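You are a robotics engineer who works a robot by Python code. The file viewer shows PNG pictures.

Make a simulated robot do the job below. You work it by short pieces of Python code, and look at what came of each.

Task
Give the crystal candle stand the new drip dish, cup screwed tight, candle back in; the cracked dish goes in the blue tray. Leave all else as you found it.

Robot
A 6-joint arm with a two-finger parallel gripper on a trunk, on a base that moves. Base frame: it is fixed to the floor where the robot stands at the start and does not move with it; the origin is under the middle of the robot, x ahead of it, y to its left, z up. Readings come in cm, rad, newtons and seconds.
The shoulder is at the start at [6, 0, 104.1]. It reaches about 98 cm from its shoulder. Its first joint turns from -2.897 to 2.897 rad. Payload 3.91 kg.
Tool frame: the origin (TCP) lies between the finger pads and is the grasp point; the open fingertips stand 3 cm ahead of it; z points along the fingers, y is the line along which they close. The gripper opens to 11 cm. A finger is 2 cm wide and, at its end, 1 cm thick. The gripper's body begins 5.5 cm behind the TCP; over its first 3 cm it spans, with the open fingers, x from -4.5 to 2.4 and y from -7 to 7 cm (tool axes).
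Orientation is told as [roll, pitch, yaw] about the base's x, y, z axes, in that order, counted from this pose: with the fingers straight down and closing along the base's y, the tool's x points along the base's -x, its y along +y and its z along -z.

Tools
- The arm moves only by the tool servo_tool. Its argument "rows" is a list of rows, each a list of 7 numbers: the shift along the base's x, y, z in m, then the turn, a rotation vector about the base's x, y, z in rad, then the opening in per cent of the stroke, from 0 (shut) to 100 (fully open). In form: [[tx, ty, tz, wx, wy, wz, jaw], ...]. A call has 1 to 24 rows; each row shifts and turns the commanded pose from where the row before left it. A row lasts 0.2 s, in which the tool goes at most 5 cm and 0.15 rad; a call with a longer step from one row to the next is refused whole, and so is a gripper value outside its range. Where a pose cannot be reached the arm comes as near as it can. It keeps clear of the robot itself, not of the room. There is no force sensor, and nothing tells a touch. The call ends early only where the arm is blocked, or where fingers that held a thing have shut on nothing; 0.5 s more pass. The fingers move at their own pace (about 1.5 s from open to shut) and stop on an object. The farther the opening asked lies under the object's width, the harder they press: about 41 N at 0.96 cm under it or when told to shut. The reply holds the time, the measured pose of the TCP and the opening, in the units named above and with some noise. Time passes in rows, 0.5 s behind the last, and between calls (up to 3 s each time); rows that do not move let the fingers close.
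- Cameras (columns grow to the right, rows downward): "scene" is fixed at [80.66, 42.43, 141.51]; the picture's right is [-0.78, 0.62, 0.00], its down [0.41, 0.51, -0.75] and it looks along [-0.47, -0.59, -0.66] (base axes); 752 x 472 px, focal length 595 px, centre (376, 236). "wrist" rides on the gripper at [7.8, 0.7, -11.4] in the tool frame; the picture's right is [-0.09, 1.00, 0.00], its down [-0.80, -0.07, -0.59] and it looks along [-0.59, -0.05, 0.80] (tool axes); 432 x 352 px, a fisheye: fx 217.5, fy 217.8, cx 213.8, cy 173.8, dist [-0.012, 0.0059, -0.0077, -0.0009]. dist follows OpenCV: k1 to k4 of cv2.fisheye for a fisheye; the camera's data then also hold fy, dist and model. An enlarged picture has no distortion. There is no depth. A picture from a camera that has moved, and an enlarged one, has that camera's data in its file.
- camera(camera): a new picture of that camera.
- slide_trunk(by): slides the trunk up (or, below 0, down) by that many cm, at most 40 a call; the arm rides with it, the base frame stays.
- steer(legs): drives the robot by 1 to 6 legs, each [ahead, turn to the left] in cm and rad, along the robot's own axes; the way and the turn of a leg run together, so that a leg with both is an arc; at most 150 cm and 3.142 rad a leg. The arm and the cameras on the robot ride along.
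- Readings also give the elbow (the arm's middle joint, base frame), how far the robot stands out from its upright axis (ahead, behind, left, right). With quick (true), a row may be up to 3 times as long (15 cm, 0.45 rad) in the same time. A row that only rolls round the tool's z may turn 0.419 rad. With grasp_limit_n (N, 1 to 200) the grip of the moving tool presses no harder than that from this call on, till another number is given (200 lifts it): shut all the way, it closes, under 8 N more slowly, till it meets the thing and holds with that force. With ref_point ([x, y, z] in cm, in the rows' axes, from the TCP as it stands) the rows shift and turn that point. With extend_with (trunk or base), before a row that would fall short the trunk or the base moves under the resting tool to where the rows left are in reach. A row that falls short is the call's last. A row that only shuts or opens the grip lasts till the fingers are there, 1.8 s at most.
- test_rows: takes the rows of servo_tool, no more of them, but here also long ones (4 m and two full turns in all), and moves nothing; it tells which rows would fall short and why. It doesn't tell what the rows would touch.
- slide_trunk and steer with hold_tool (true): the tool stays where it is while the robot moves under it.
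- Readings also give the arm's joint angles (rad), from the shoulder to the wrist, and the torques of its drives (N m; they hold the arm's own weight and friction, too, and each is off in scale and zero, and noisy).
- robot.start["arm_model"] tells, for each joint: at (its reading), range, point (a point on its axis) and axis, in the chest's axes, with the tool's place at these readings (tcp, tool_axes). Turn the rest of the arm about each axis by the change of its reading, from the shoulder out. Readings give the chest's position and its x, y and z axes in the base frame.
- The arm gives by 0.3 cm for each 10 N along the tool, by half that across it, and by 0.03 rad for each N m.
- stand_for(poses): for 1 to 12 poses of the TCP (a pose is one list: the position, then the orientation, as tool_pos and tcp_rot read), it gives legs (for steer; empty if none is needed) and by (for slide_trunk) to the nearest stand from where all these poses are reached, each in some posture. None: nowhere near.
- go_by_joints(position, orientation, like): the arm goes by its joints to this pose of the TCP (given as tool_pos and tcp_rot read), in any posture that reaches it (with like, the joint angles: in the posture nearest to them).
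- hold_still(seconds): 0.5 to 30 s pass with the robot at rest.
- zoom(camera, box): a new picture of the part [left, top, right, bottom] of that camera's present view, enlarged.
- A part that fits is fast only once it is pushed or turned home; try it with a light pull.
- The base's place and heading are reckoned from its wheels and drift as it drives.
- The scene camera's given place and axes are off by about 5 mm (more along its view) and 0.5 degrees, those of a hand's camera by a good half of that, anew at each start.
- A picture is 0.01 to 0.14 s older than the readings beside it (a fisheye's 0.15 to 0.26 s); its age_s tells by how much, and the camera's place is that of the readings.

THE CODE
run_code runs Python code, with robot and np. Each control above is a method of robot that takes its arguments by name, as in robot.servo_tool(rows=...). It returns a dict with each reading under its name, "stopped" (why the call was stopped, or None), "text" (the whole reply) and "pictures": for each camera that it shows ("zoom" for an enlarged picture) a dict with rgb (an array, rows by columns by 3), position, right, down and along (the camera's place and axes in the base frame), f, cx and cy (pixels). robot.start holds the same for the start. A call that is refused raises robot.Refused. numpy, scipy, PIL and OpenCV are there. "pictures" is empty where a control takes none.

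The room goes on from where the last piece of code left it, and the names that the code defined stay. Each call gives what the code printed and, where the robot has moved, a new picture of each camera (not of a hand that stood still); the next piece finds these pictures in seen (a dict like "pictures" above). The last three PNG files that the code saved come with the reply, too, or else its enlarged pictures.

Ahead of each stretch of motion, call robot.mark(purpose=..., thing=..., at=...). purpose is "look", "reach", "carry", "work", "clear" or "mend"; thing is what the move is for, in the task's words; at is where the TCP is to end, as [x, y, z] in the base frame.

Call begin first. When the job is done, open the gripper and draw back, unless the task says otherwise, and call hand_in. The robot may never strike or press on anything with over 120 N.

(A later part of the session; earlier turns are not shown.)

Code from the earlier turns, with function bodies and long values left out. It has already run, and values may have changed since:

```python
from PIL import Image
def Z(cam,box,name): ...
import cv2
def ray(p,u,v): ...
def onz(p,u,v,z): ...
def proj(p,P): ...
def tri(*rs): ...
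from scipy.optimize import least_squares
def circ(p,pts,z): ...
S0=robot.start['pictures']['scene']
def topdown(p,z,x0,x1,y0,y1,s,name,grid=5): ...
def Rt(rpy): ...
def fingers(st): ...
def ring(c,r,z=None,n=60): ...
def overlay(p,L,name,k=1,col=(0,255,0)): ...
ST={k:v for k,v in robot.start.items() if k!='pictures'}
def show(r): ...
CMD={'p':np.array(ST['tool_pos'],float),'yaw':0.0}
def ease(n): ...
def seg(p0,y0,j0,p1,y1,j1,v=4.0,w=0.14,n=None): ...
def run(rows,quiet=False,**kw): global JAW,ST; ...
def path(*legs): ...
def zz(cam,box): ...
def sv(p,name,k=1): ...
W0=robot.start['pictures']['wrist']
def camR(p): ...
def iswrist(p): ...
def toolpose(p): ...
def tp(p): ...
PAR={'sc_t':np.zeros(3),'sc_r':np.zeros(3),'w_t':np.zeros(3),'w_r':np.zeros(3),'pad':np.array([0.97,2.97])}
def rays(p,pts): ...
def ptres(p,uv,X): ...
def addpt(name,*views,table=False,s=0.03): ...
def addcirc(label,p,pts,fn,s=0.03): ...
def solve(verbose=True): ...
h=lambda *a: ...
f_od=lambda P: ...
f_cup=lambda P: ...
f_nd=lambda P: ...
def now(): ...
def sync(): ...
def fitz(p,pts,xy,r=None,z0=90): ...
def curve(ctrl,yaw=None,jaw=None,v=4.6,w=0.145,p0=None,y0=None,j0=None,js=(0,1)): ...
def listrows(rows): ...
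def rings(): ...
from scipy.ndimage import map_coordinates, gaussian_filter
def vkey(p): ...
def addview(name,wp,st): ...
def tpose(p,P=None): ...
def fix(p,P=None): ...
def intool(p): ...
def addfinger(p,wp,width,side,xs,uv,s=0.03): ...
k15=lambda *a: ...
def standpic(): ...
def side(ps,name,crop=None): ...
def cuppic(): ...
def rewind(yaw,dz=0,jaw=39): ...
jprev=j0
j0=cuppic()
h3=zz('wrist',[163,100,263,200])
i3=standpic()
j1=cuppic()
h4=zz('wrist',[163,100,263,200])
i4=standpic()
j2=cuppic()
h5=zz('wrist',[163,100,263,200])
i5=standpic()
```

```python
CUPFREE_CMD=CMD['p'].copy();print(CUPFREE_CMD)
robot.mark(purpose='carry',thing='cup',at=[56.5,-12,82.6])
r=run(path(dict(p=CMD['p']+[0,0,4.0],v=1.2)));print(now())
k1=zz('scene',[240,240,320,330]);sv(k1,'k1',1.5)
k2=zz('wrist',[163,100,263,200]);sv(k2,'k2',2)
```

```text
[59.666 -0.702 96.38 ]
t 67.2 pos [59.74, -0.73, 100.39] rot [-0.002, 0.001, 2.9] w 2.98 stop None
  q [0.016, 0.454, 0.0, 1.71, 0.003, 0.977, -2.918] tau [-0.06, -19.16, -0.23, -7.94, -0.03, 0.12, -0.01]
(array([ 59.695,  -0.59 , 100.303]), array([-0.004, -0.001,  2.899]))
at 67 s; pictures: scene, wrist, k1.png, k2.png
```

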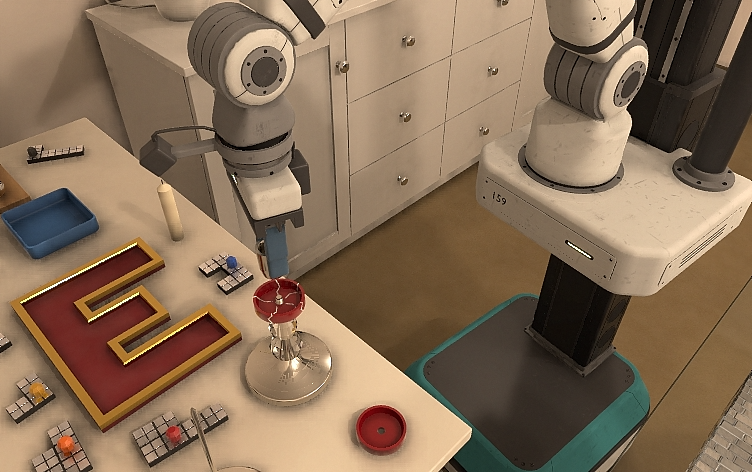

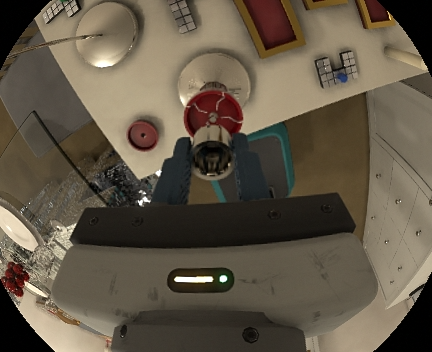

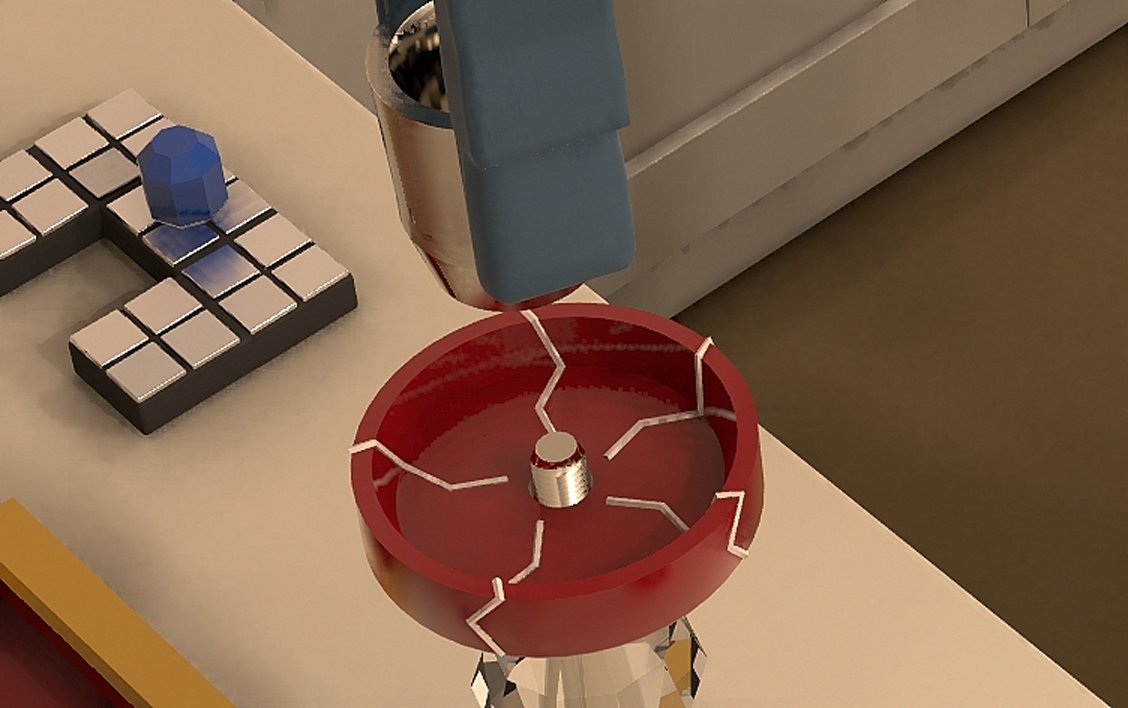

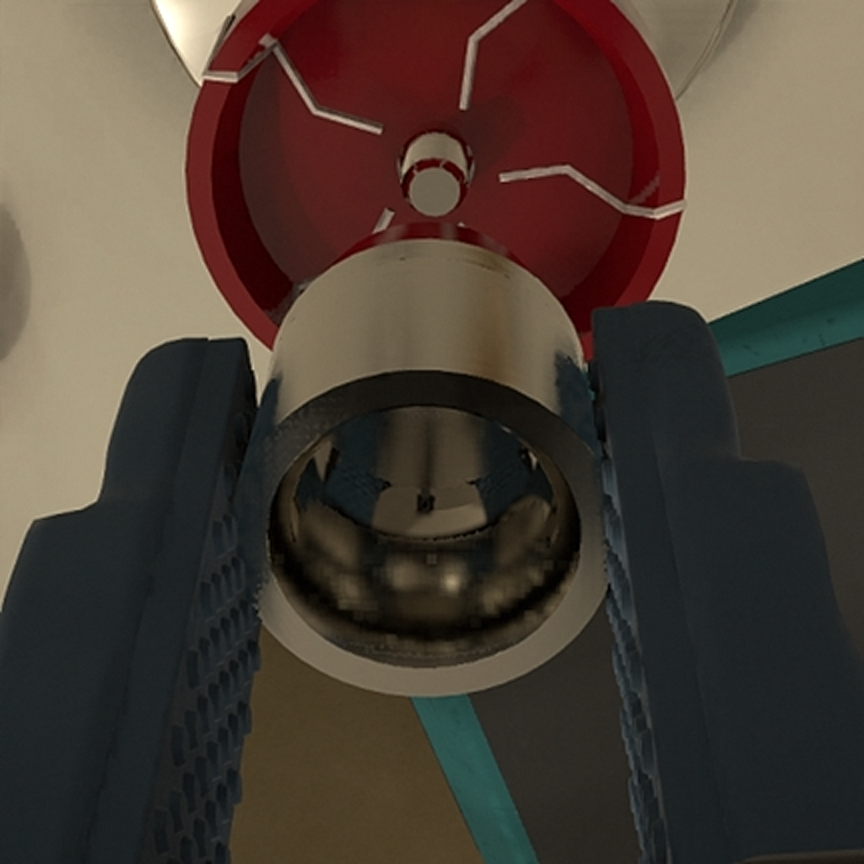

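```python
stK=ST
addview('vK',k2,stK)
addpt('rod',(k1,k15(556,446)),(k2,h(435,191)))
print('rod',PAR['rod'])
def fitcirc(q,pts,r,x0):
    o,d=rays(q,pts)
    def f(a):
        Q=o+d*((a[2]-o[2])/d[:,2])[:,None]; return np.hypot(Q[:,0]-a[0],Q[:,1]-a[1])-r
    s=least_squares(f,x0,loss='soft_l1',f_scale=0.02); return s.x,float(np.std(s.fun).round(3))
print('cup in hand',fitcirc(intool(k2),h([(425,370),(340,386),(285,420),(510,387),(565,424),(425,696),(340,680),(275,640),(510,680),(580,632)]),1.608,[0,0,.7]))
rows=curve([[56.3,-12.5,100.4],[56.3,-12.5,93],[56.3,-12.5,83.2]],yaw=2.5,v=3.5);listrows(rows)
r=run(rows);print(now())
```

```text
rod [59.736 -0.589 91.943]
cup in hand (array([ 0.06 , -0.018,  0.758]), 0.008)
[[ 59.35  -1.82 100.37   2.88   0.  ]
 [ 58.66  -4.21 100.29   2.85   0.  ]
 [ 57.76  -7.39  99.96   2.8    0.  ]
 [ 56.88 -10.47  99.13   2.75   0.  ]
 [ 56.3  -12.5   96.81   2.7    0.  ]
 [ 56.3  -12.5   93.49   2.65   0.  ]
 [ 56.3  -12.5   90.17   2.6    0.  ]
 [ 56.3  -12.5   86.85   2.55   0.  ]
 [ 56.3  -12.5   84.36   2.52   0.  ]
 [ 56.3  -12.5   83.2    2.5    0.  ]]
t 69.7 pos [56.29, -12.65, 82.96] rot [0.002, -0.003, 2.501] w 2.98 stop None
  q [0.244, 0.695, 0.0, 1.869, -0.002, 0.579, -2.744] tau [0.5, -22.0, -0.23, -5.44, 0.1, 0.05, -0.06]
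(array([ 56.471, -12.419,  83.126]), array([ 0.001, -0.001,  2.499]))
at 70 s; pictures: scene, wrist
```

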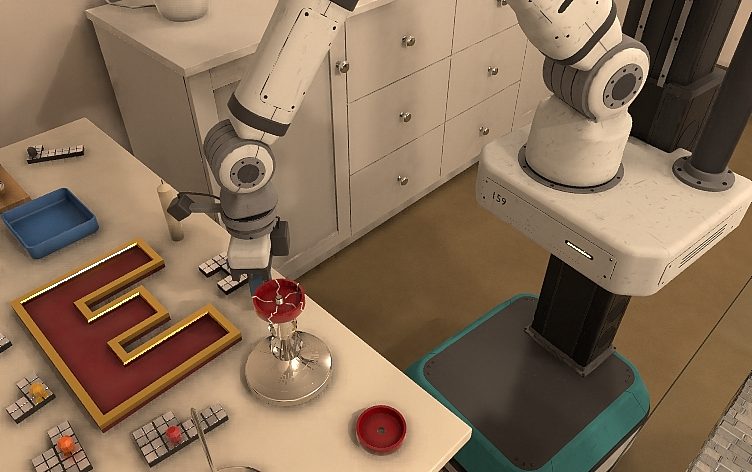

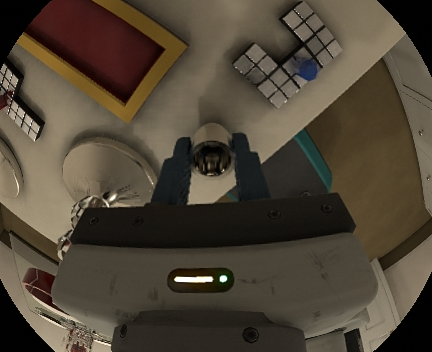

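```python
r=run(path(dict(p=CMD['p']+[0,0,-0.6],n=2)));print(now())
l1=zz('wrist',[163,100,263,200]);sv(l1,'l1',2)
l2=zz('scene',[245,270,313,330]);sv(l2,'l2',1.5)
```

```text
t 70.3 pos [56.42, -12.6, 82.51] rot [0.001, 0.001, 2.502] w 2.98 stop None
  q [0.244, 0.705, 0.0, 1.869, -0.002, 0.569, -2.744] tau [0.36, -21.85, -0.32, -5.48, 0.0, 0.11, -0.01]
(array([ 56.315, -12.43 ,  82.489]), array([0.   , 0.   , 2.501]))
at 70 s; pictures: scene, wrist, l1.png, l2.png
```

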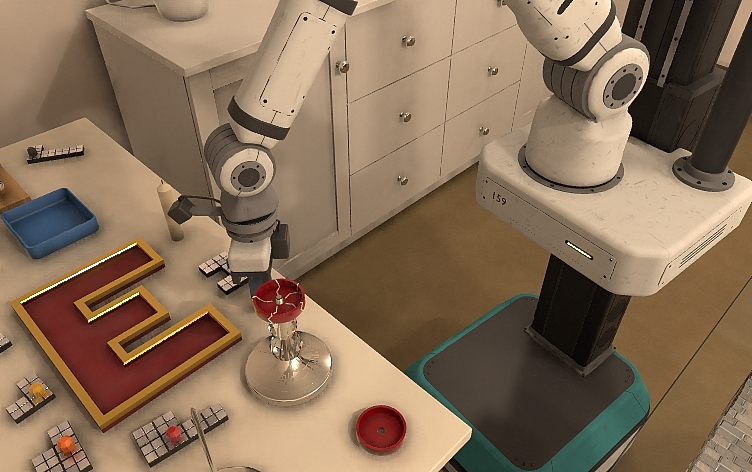

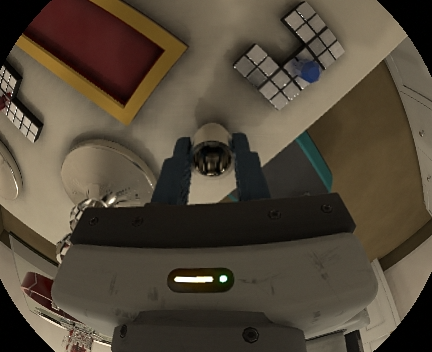

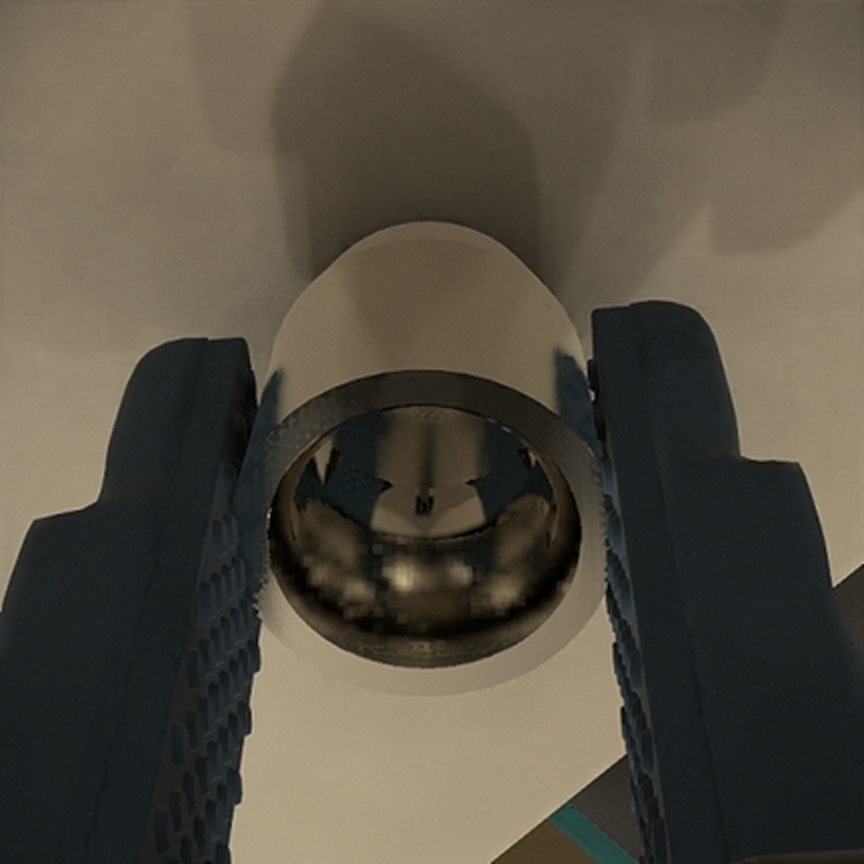

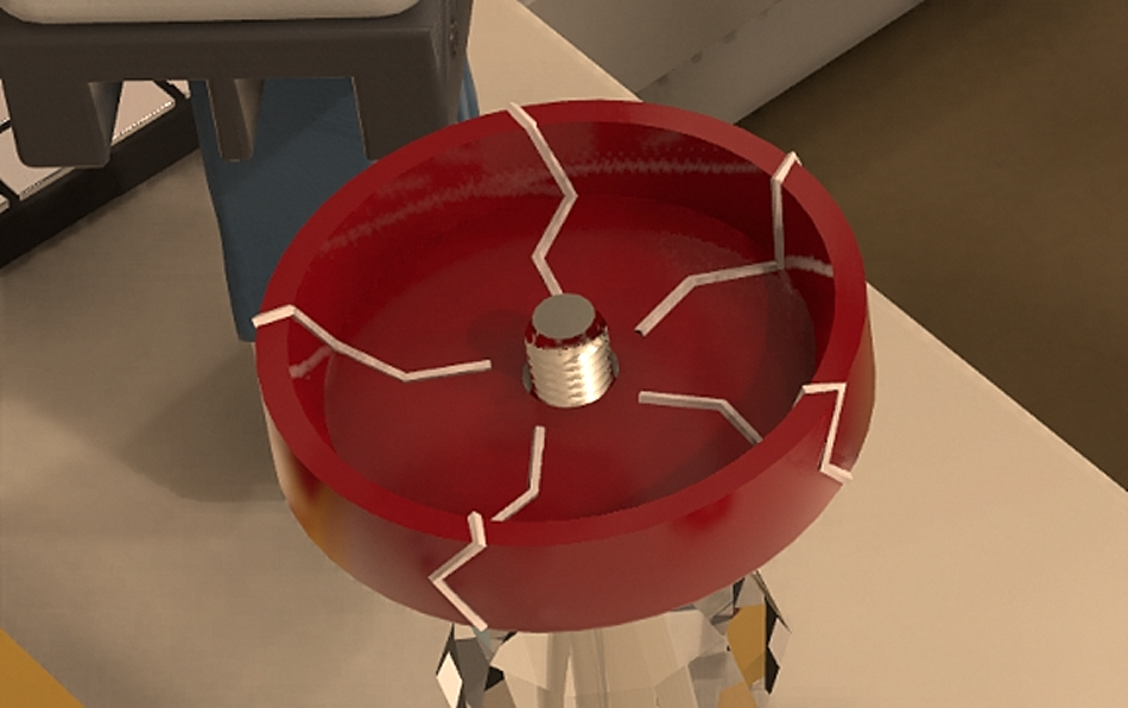

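```python
r=run([[0,0,-0.002,0,0,0,0]]);print(now(),CMD)
```

```text
t 70.9 pos [56.39, -12.65, 82.5] rot [-0.001, 0.001, 2.499] w 2.98 stop None
  q [0.244, 0.705, 0.0, 1.871, -0.002, 0.564, -2.744] tau [-0.2, -19.74, -0.13, -3.99, 0.13, 0.26, -0.03]
(array([ 56.309, -12.522,  82.456]), array([0.001, 0.002, 2.5  ])) {'p': array([ 56.3, -12.5,  82.4]), 'yaw': np.float64(2.5)}
at 71 s; pictures: scene, wrist
```

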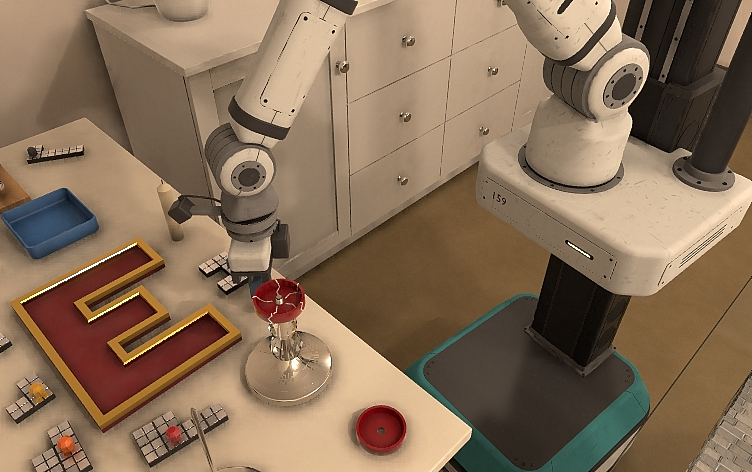

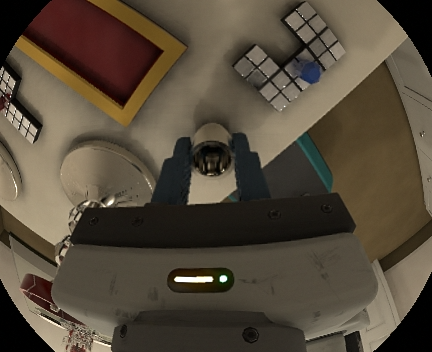

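```python
CUPSPOT=np.array([56.3,-12.5,82.55])
robot.mark(purpose='clear',thing='cup',at=[56.3,-12.5,88])
r=run([[0,0,0.001,0,0,0,0],[0,0,0,0,0,0,42]])
m0=zz('wrist',[163,100,263,200])
robot.mark(purpose='reach',thing='cracked dish',at=[59.7,-0.68,93.8])
up=[[0,0,0.015,0,0,0,42],[0,0,0.03,0,0,0,42]]
rows=up+curve([[56.3,-12.5,93],[56.3,-12.5,99],[59.68,-0.68,99.5],[59.68,-0.68,96.5]],yaw=1.4,jaw=72,p0=CMD['p']+[0,0,4.5],js=(0.2,0.8));listrows(rows)
r=run(rows);print(now())
m1=zz('wrist',[163,90,263,190]);overlay(intool(m1),[ring([0,0],2.952,96.42-91.789),ring([0,0],.275,96.42-91.9)],'m1',2);stM=ST
m2=zz('scene',[0,175,120,270]);sv(m2,'m2')
```

```text
t 71.8 pos [56.16, -12.34, 82.45] rot [-0.001, 0.001, 2.499] w 4.56 stop None
  q [0.243, 0.703, 0.0, 1.874, -0.002, 0.562, -2.742] tau [0.63, -21.13, -0.27, -5.61, 0.03, 0.15, -0.07]
[[ 56.3  -12.5   84.     2.5   42.  ]
 [ 56.3  -12.5   87.     2.5   42.  ]
 [ 56.3  -12.5   88.03   2.45  42.  ]
 [ 56.3  -12.5   90.25   2.35  42.  ]
 [ 56.3  -12.5   93.2    2.22  44.8 ]
 [ 56.3  -12.5   96.15   2.08  50.9 ]
 [ 56.76 -10.88  98.39   1.95  57.  ]
 [ 57.55  -8.14  99.12   1.82  63.1 ]
 [ 58.36  -5.31  99.26   1.68  69.2 ]
 [ 59.16  -2.51  98.83   1.55  72.  ]
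 [ 59.62  -0.88  97.5    1.45  72.  ]
 [ 59.68  -0.68  96.5    1.4   72.  ]]
t 74.6 pos [59.63, -0.8, 96.44] rot [-0.004, 0.003, 1.404] w 7.9 stop None
  q [0.01, 0.501, 0.0, 1.754, -0.005, 0.885, -1.412] tau [0.5, -20.41, -0.35, -6.72, 0.09, -0.03, -0.08]
(array([59.771, -0.683, 96.408]), array([-0.003,  0.003,  1.403]))
at 75 s; pictures: scene, wrist, m1.png, m2.png
```

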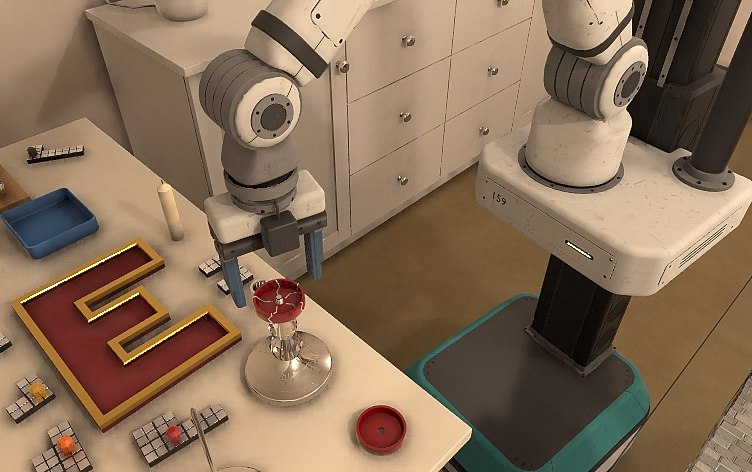

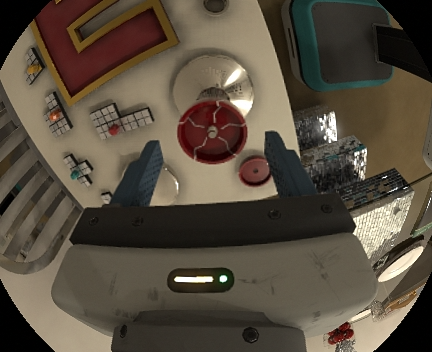

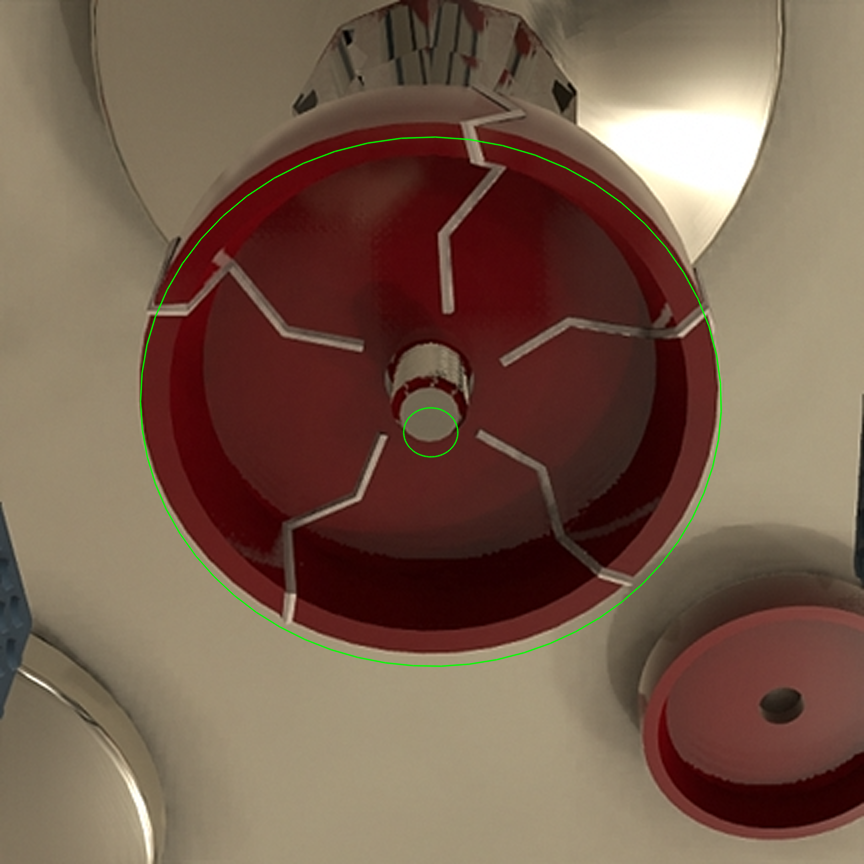

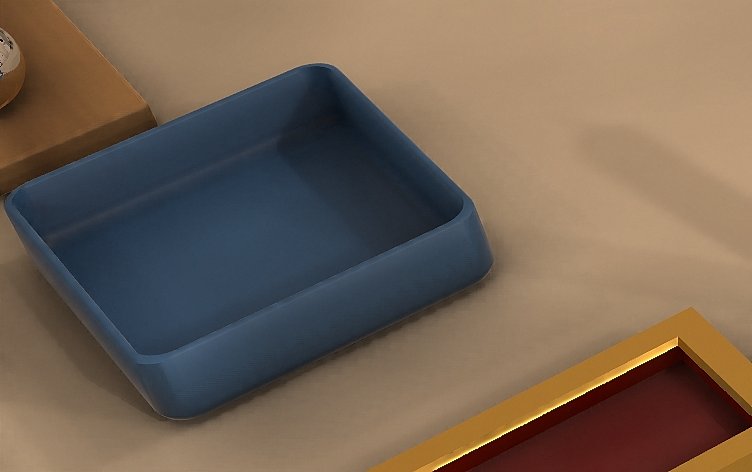

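```python
def edges(q,c,r,arcs=[(0,360)],sw=8,chan='red',step=4,pol=-1):
    im=q['rgb'].astype(float)
    g=(im[...,0]-im[...,1])/(im.sum(2)+15) if chan=='red' else im.mean(2)
    g=gaussian_filter(g,0.7);out=[]
    for a0,a1 in arcs:
        for a in np.radians(np.arange(a0,a1,step)):
            u=np.array([np.cos(a),np.sin(a),0]);tn=np.array([-u[1],u[0],0]);A,B,T=proj(q,[np.array(c)+r*u,np.array(c)+1.02*r*u,np.array(c)+r*u+0.02*tn])
            tt=(T-A)/np.linalg.norm(T-A);n=np.array([tt[1],-tt[0]]);n*=np.sign(n@(B-A))
            s=np.arange(-sw,sw+.01,.25);P=A+s[:,None]*n
            if P.min()<2 or P[:,0].max()>g.shape[1]-2 or P[:,1].max()>g.shape[0]-2: continue
            d=np.gradient(map_coordinates(g,[P[:,1]-.5,P[:,0]-.5],order=3));d=np.abs(d) if pol==0 else d*pol
            out.append(P[np.argmax(d)])
    return np.array(out)
def dots(p,pts,L,name,k=2):
    overlay(p,L,name,k);im=np.array(Image.open(name+'.png'))
    for u,v in pts: cv2.circle(im,(int(u*k),int(v*k)),2,(0,255,255),-1)
    Image.fromarray(im).save(name+'.png')
m3=zz('wrist',[163,90,263,190]);print(m1['age_s'],m3['age_s'],now())
for m in (m1,m3):
    q=intool(m);E=edges(q,[0.15,0,4.63],2.952);c,sd=fitcirc(q,E,2.952,[0,0,4.6]);print(c,sd, circ(q,E,4.63)[0])
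dots(q,E,[ring(c,2.952)],'m3')
q=fix(m2)
print('bottom',[onz(q,*a,78.0) for a in [(175,423),(500,272)]])
for z in (80.5,81,81.5):print(z,[onz(q,*a,z)[:2] for a in [(140,370),(482,213),(325,57),(-3,195)]])
```

```text
0.167 0.167 (array([59.771, -0.683, 96.408]), array([-0.003,  0.003,  1.403]))
[ 0.071 -0.017  4.803] 0.018 [ 0.153 -0.01   2.919]
[ 0.071 -0.017  4.803] 0.018 [ 0.153 -0.01   2.919]
bottom [array([ 79.567, -42.667,  78.   ]), array([ 69.052, -43.597,  78.   ])]
80.5 [array([ 79.758, -42.476]), array([ 68.911, -43.543]), array([ 70.188, -55.397]), array([ 81.014, -54.282])]
81 [array([ 79.764, -41.787]), array([ 69.005, -42.845]), array([ 70.272, -54.604]), array([ 81.01 , -53.498])]
81.5 [array([ 79.77 , -41.099]), array([ 69.099, -42.148]), array([ 70.356, -53.811]), array([ 81.006, -52.714])]
at 75 s; pictures: m3.png
```

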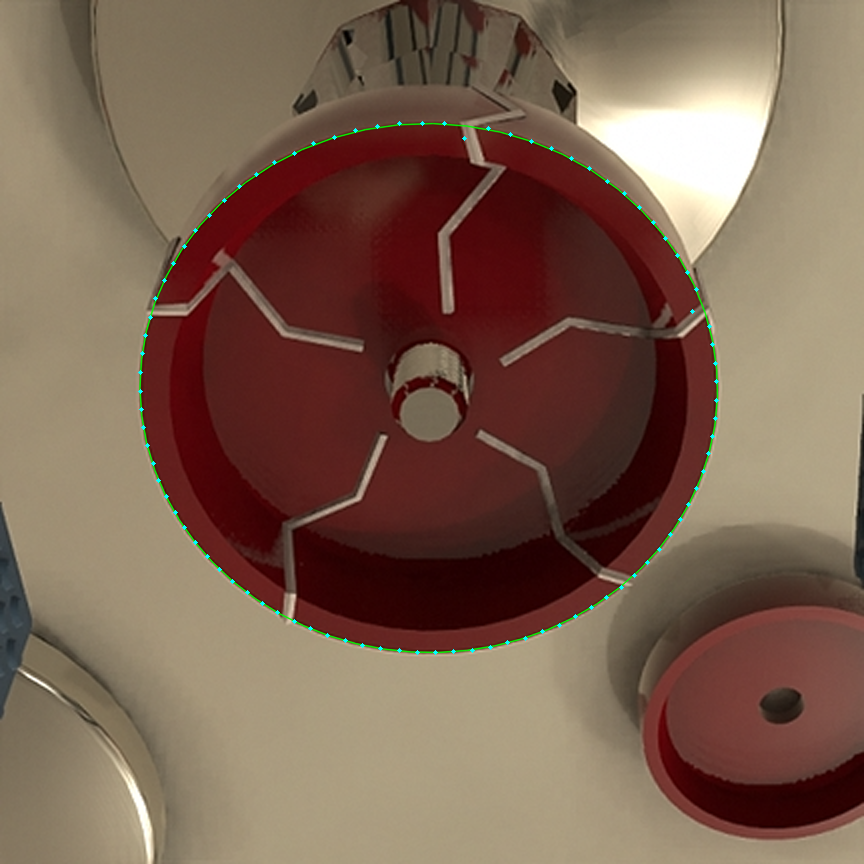

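```python
r=run(path(dict(p=CMD['p']+[0,-0.04,-2.7],jaw=64,v=1.4))+[[0,0,0,0,0,0,0]],grasp_limit_n=15);print(now(),CMD)
DISH_CMD=CMD['p'].copy()
n1=zz('wrist',[158,95,268,205]);q=intool(n1);E=edges(q,[0.05,0,2],2.952,[(-60,60),(125,235)]);c,sd=fitcirc(q,E,2.952,[0,0,2]);print(c,sd)
dots(q,E,[ring(c,2.952)],'n1')
n2=zz('scene',[240,258,320,330]);sv(n2,'n2',1.5);stN=ST
```

```text
t 76.9 pos [59.68, -0.87, 93.76] rot [-0.001, 0.004, 1.4] w 5.71 stop None
  q [0.014, 0.543, 0.0, 1.768, -0.005, 0.831, -1.412] tau [0.38, -19.78, -0.38, -7.18, 0.04, 0.0, -0.07]
(array([59.79 , -0.791, 93.915]), array([-0.002,  0.003,  1.4  ])) {'p': array([59.68, -0.72, 93.8 ]), 'yaw': np.float64(1.4)}
[-0.035 -0.001  2.022] 0.063
at 77 s; pictures: scene, wrist, n1.png, n2.png
```

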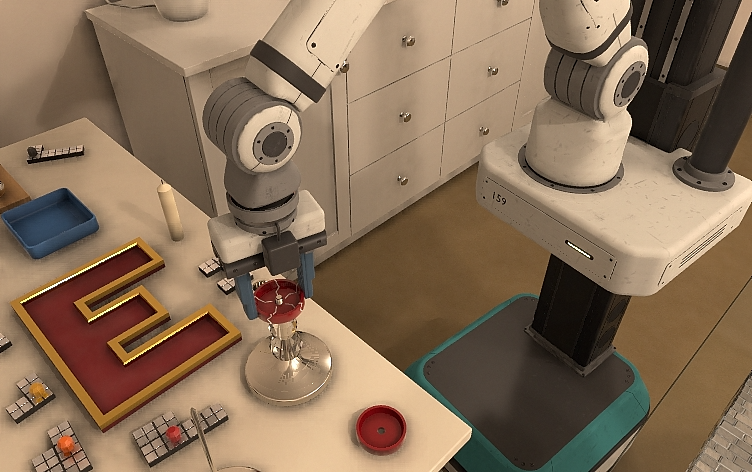

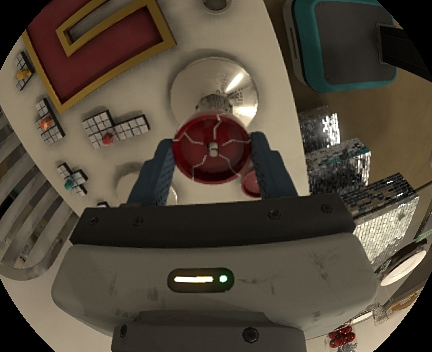

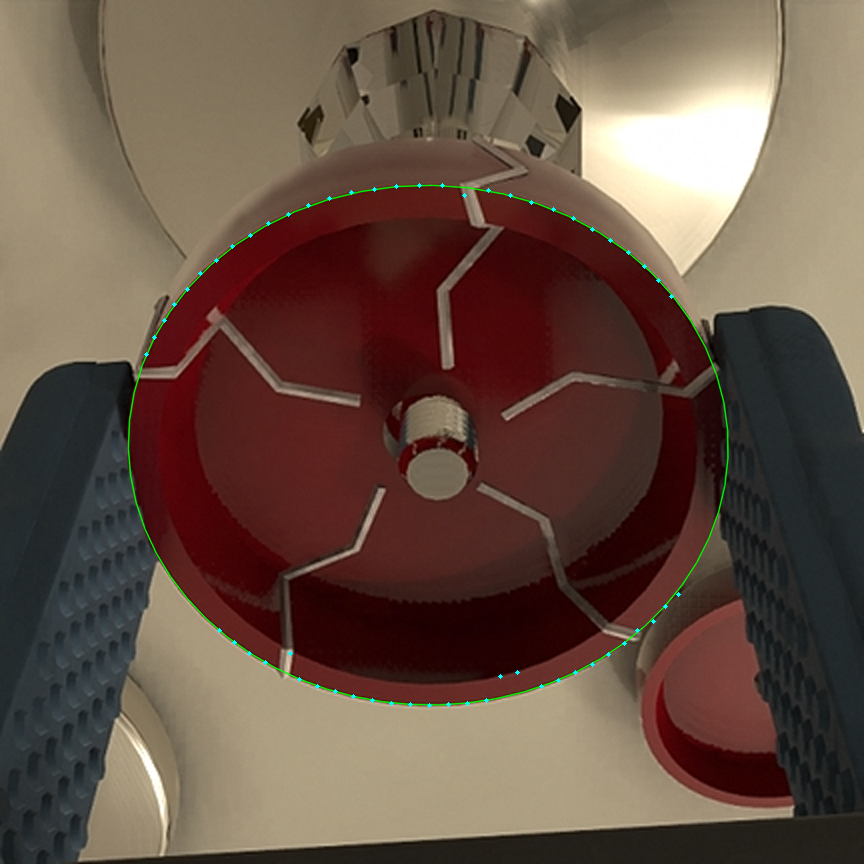

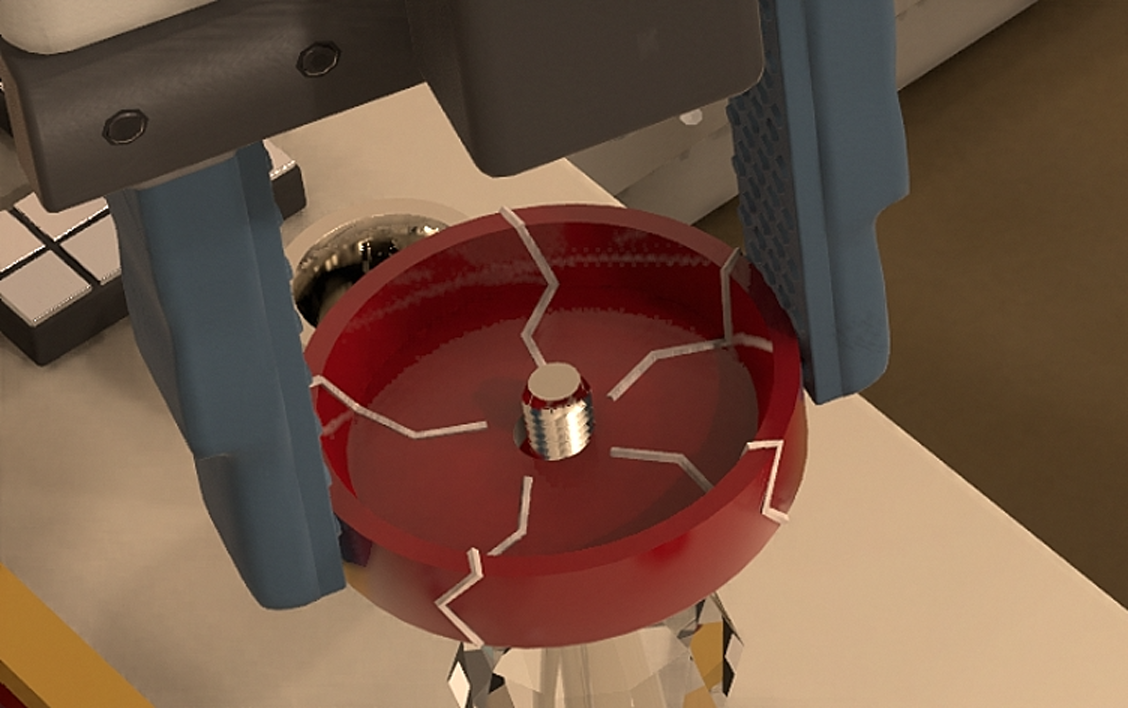

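```python
robot.mark(purpose='carry',thing='cracked dish',at=[75,-48.9,81.6])
print(robot.test_rows(rows=[[0,0,.04,0,0,0,0],[.153,-.482,0,0,0,-.4,0],[0,0,-.163,0,0,0,0]])['text'])
up=[[-0.0006,0,0.003,0,0,0,0],[0,0,0.005,0,0,0,0],[0,0,0.007,0,0,0,0],[0,0,0.012,0,0,0,0]]
p0=CMD['p']+np.array(up)[:,:3].sum(0)*100
rows=up+curve([[p0[0],p0[1],99],[75,-48.9,99],[75,-48.9,82.3]],yaw=1.0,p0=p0);listrows(rows)
r=run(rows);print(now())
o1=zz('scene',[0,160,120,270]);sv(o1,'o1');o2=zz('scene',[245,270,313,330]);sv(o2,'o2',1.5)
o3=zz('wrist',[120,50,310,240]);sv(o3,'o3',2)
```

```text
would fall short: row 2, 3 (row 2: the arm is stretched; short by 10.9 cm and 0.087 rad; no clear posture reaches the last pose from here; it does with the base 20.0 cm ahead and 0.0 to the left; with extend_with the robot looks for a place from which the rows are in reach)
[[ 59.62  -0.72  94.1    1.4    0.  ]
 [ 59.62  -0.72  94.6    1.4    0.  ]
 [ 59.62  -0.72  95.3    1.4    0.  ]
 [ 59.62  -0.72  96.5    1.4    0.  ]
 [ 59.98  -1.83  97.46   1.39   0.  ]
 [ 60.99  -5.01  98.17   1.37   0.  ]
 [ 62.37  -9.34  98.6    1.34   0.  ]
 [ 63.76 -13.68  98.82   1.31   0.  ]
 [ 65.14 -18.02  98.94   1.28   0.  ]
 [ 66.53 -22.36  98.99   1.25   0.  ]
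 [ 67.91 -26.7   98.97   1.22   0.  ]
 [ 69.3  -31.04  98.68   1.18   0.  ]
 [ 70.67 -35.32  97.96   1.15   0.  ]
 [ 71.99 -39.48  96.66   1.12   0.  ]
 [ 73.21 -43.3   94.52   1.09   0.  ]
 [ 74.2  -46.39  91.34   1.06   0.  ]
 [ 74.8  -48.27  87.25   1.03   0.  ]
 [ 74.98 -48.84  83.89   1.01   0.  ]
 [ 75.   -48.9   82.3    1.     0.  ]]
t 80.5 pos [71.8, -38.76, 96.84] rot [-0.003, 0.0, 1.132] w 5.71 stop None
  q [0.532, 1.279, 0.0, 0.251, 0.0, 1.607, -1.663] tau [0.17, -29.58, -0.23, -8.11, -0.07, 0.08, 0.02]
(array([ 71.816, -38.667,  96.673]), array([-0.003,  0.001,  1.131]))
at 80 s; pictures: scene, wrist, o1.png, o2.png, o3.png
```

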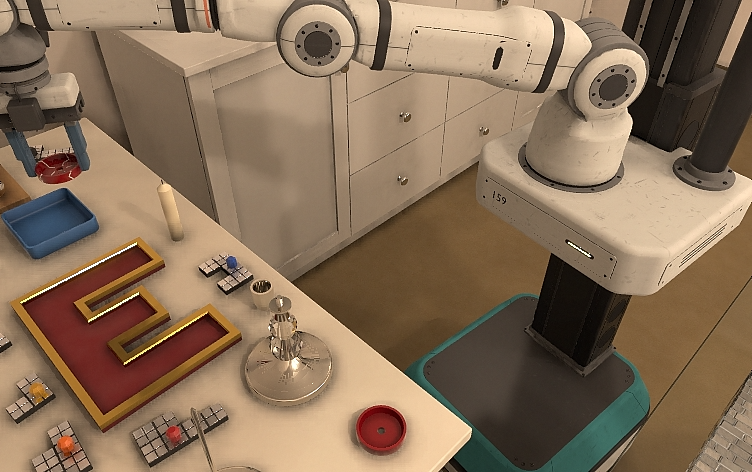

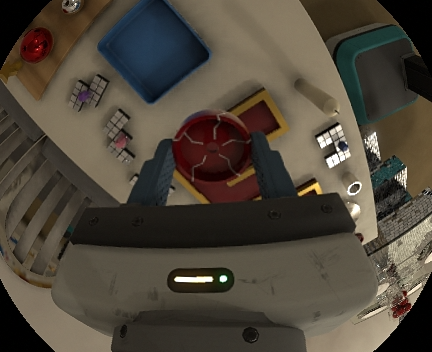

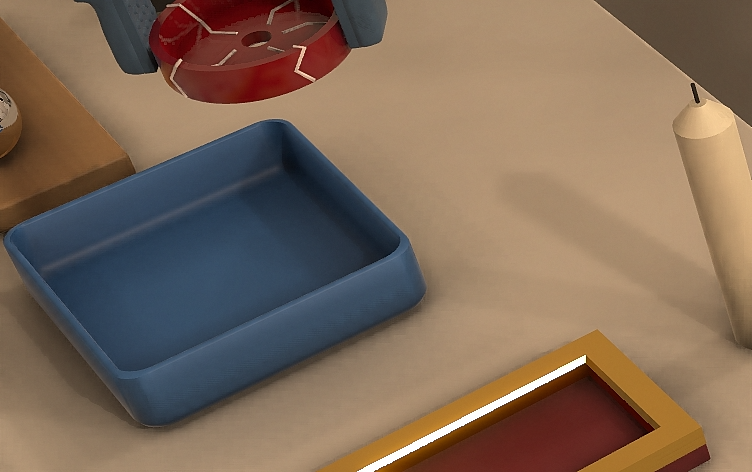

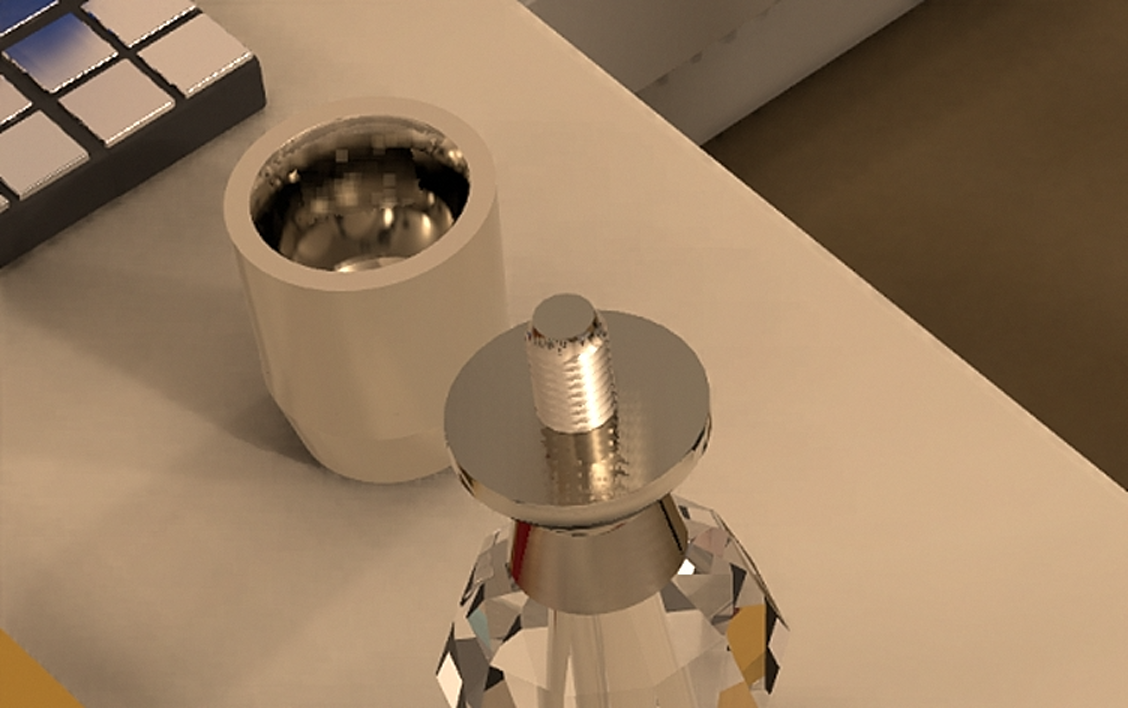

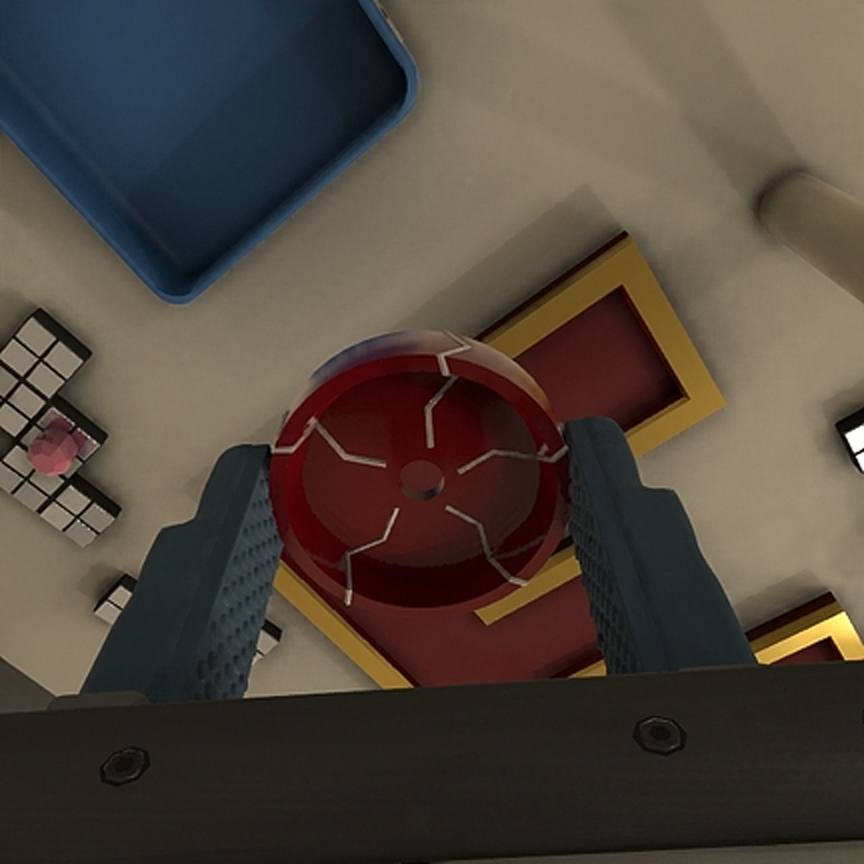

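```python
print(ST['text'])
poses=[[75,-48.9,81.5,0,0,1.0],[75,-48.9,90,0,0,1.0],[56.1,13.8,81.2,0,0,1.4],[56.1,13.8,98,0,0,1.4],[59.7,-0.7,93.7,0,0,1.4],[56.3,-12.5,82.5,0,0,2.4],[59.9,-34,86,0,0,-1],[59.7,-0.7,109,0,0,0]]
print(robot.stand_for(poses=poses))
fs=fix(S0)
for z in (86,88):print('chest front corners',z,onz(fs,480,150,z),onz(fs,650,268,z))
for z in (25,30):print('base corners',z,onz(fs,405,370,z),onz(fs,520,295,z),onz(fs,650,390,z))
topdown(fix(W0),0,-20,90,-90,70,6,'floor',10)
```

```text
time: 80.5
tool_pos: [71.8, -38.76, 96.84]
tcp_rot: [-0.003, 0.0, 1.132]
width: 5.71
joint angles: [0.532, 1.279, 0.0, 0.251, 0.0, 1.607, -1.663]
joint torques: [0.17, -29.58, -0.23, -8.11, -0.07, 0.08, 0.02]
elbow: [39.79, -20.14, 111.78]
out of reach, approached as far as the arm can: row 14 (row 14: the arm is stretched; short by 1.1 cm and 0.0 rad)
joints allow a turn about the tool's z of: [4.538, -1.222]
trunk travel left (down, up): [-46.6, 14.4]
robot x, y, heading: [-0.26, -0.36, -0.0]
stands out: [77.8, 26.0, 26.3, 48.1]
chest position: [0.14, 0.05, 104.33]
chest axes: [[1.0, 0.0, -0.0002], [0.0, 1.0, 0.0], [0.0002, 0.0, 1.0]]
{'stopped': None, 'text': 'legs: [[0.0, -0.983], [27.04, 0.0], [0.0, 0.983]]\nby: 0.0', 'legs': [[0.0, -0.983], [27.04, 0.0], [0.0, 0.983]], 'by': 0.0, 'pictures': {}}
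chest front corners 86 [ 12.143 -13.538  86.   ] [15.15  20.994 86.   ]
chest front corners 88 [ 14.575 -11.544  88.   ] [17.475 21.76  88.   ]
base corners 25 [ 21.201 -19.15   25.   ] [-18.933 -18.313  25.   ] [-19.549  20.373  25.   ]
base corners 30 [ 23.731 -16.519  30.   ] [-14.691 -15.718  30.   ] [-15.281  21.318  30.   ]
at 80 s; pictures: scene, wrist, floor.png
```

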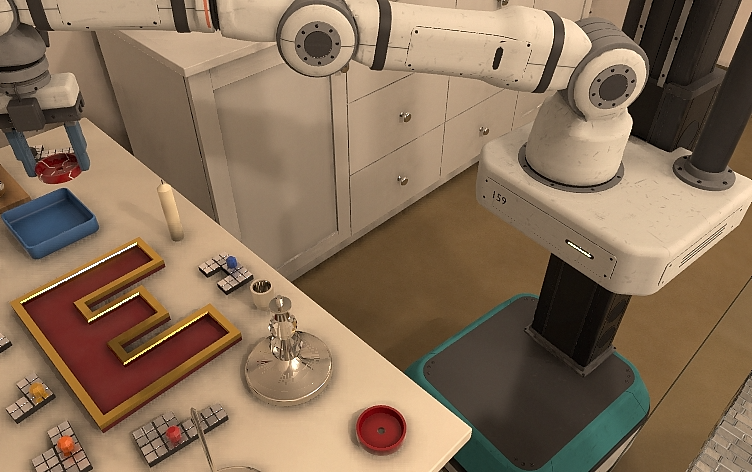

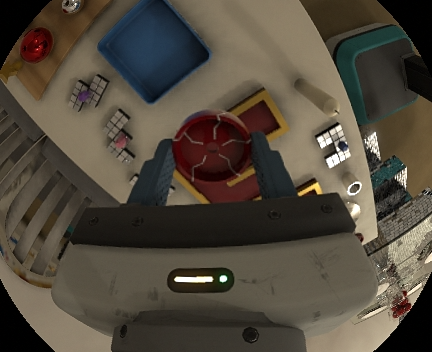

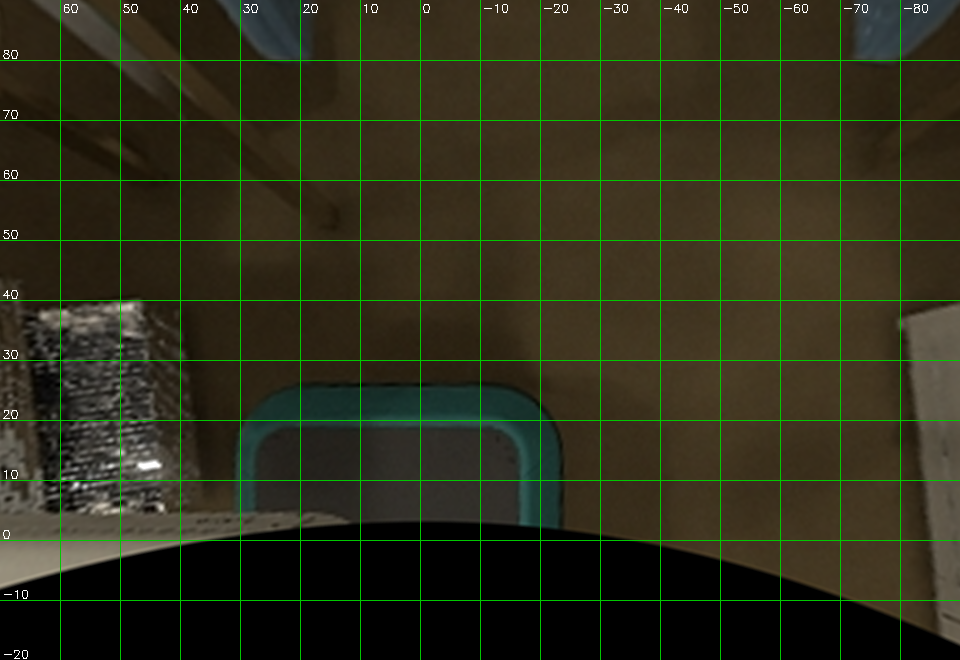

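```python
r=robot.steer(legs=[[14,0]],hold_tool=True);ST=r;print(r['text']);print(now())
```

```text
time: 84.0
tool_pos: [71.7, -38.8, 96.88]
tcp_rot: [-0.002, 0.0, 1.133]
width: 5.71
joint angles: [0.642, 0.749, 0.0, 1.299, 0.0, 1.091, -1.773]
joint torques: [0.71, -24.72, -0.28, -8.44, 0.0, 0.22, -0.02]
elbow: [43.69, -17.79, 131.05]
trunk travel left (down, up): [-46.8, 14.2]
robot x, y, heading: [14.02, -0.17, 0.001]
stands out: [63.9, 26.0, 26.3, 48.2]
chest position: [13.89, 0.01, 104.26]
chest axes: [[1.0, 0.0015, -0.0003], [-0.0015, 1.0, 0.0001], [0.0003, -0.0001, 1.0]]
(array([ 71.746, -38.647,  96.661]), array([-0.002,  0.001,  1.133]))
at 84 s; pictures: scene, wrist
```

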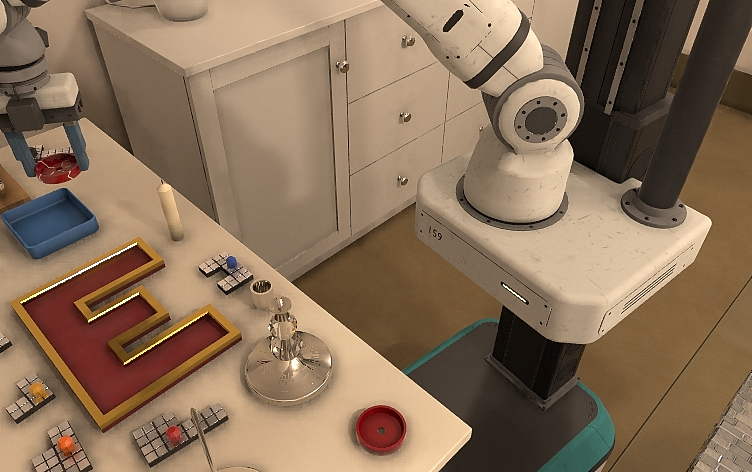

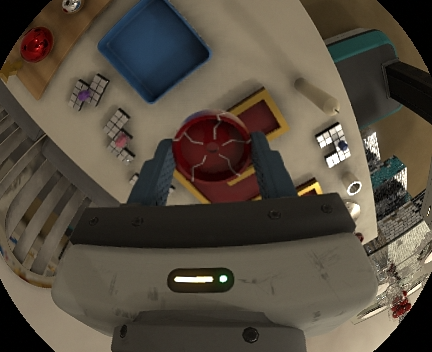

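```python
_run=run
def run(rows,**kw):
    rows=[[float(x) for x in a] for a in rows]
    tx=robot.test_rows(rows=rows[:24])['text']
    if 'every row is in reach' not in tx: raise RuntimeError(tx)
    r=_run(rows,**kw)
    if 'out of reach' in r['text']: raise RuntimeError(r['text'])
    return r
def avgpose():
    t,e=now(); return (t+np.array(ST['tool_pos']))/2,(e+np.array(ST['tcp_rot']))/2
t,e=avgpose();CMD['p']=t;CMD['yaw']=e[2]
print(seen['scene']['position'],seen['scene']['right'])
rows=curve([[75,-48.9,94],[75,-48.9,82.2]],yaw=1.0,v=3.5);rows[0][3]+=0.002;listrows(rows)
r=run(rows);print(now())
o1=zz('scene',[0,160,120,270]);sv(o1,'o1',1.5)
o3=zz('wrist',[110,40,320,240]);sv(o3,'o3',2)
```

```text
[ 80.66  42.43 141.51] [-0.782  0.623  0.   ]
[[ 72.05 -39.74  96.46   1.13   0.  ]
 [ 72.73 -41.85  95.59   1.11   0.  ]
 [ 73.55 -44.41  93.89   1.09   0.  ]
 [ 74.22 -46.47  91.57   1.07   0.  ]
 [ 74.67 -47.88  88.76   1.05   0.  ]
 [ 74.92 -48.65  85.69   1.02   0.  ]
 [ 74.99 -48.88  83.31   1.01   0.  ]
 [ 75.   -48.9   82.2    1.     0.  ]]
t 86.1 pos [74.92, -48.85, 82.3] rot [-0.005, -0.002, 1.0] w 5.71 stop None
  q [0.728, 1.196, 0.0, 0.824, 0.003, 1.121, -1.728] tau [0.34, -30.33, -0.23, -7.7, -0.07, 0.05, -0.05]
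(array([ 74.981, -48.885,  82.199]), array([-0.002, -0.002,  1.   ]))
at 86 s; pictures: scene, wrist, o1.png, o3.png
```

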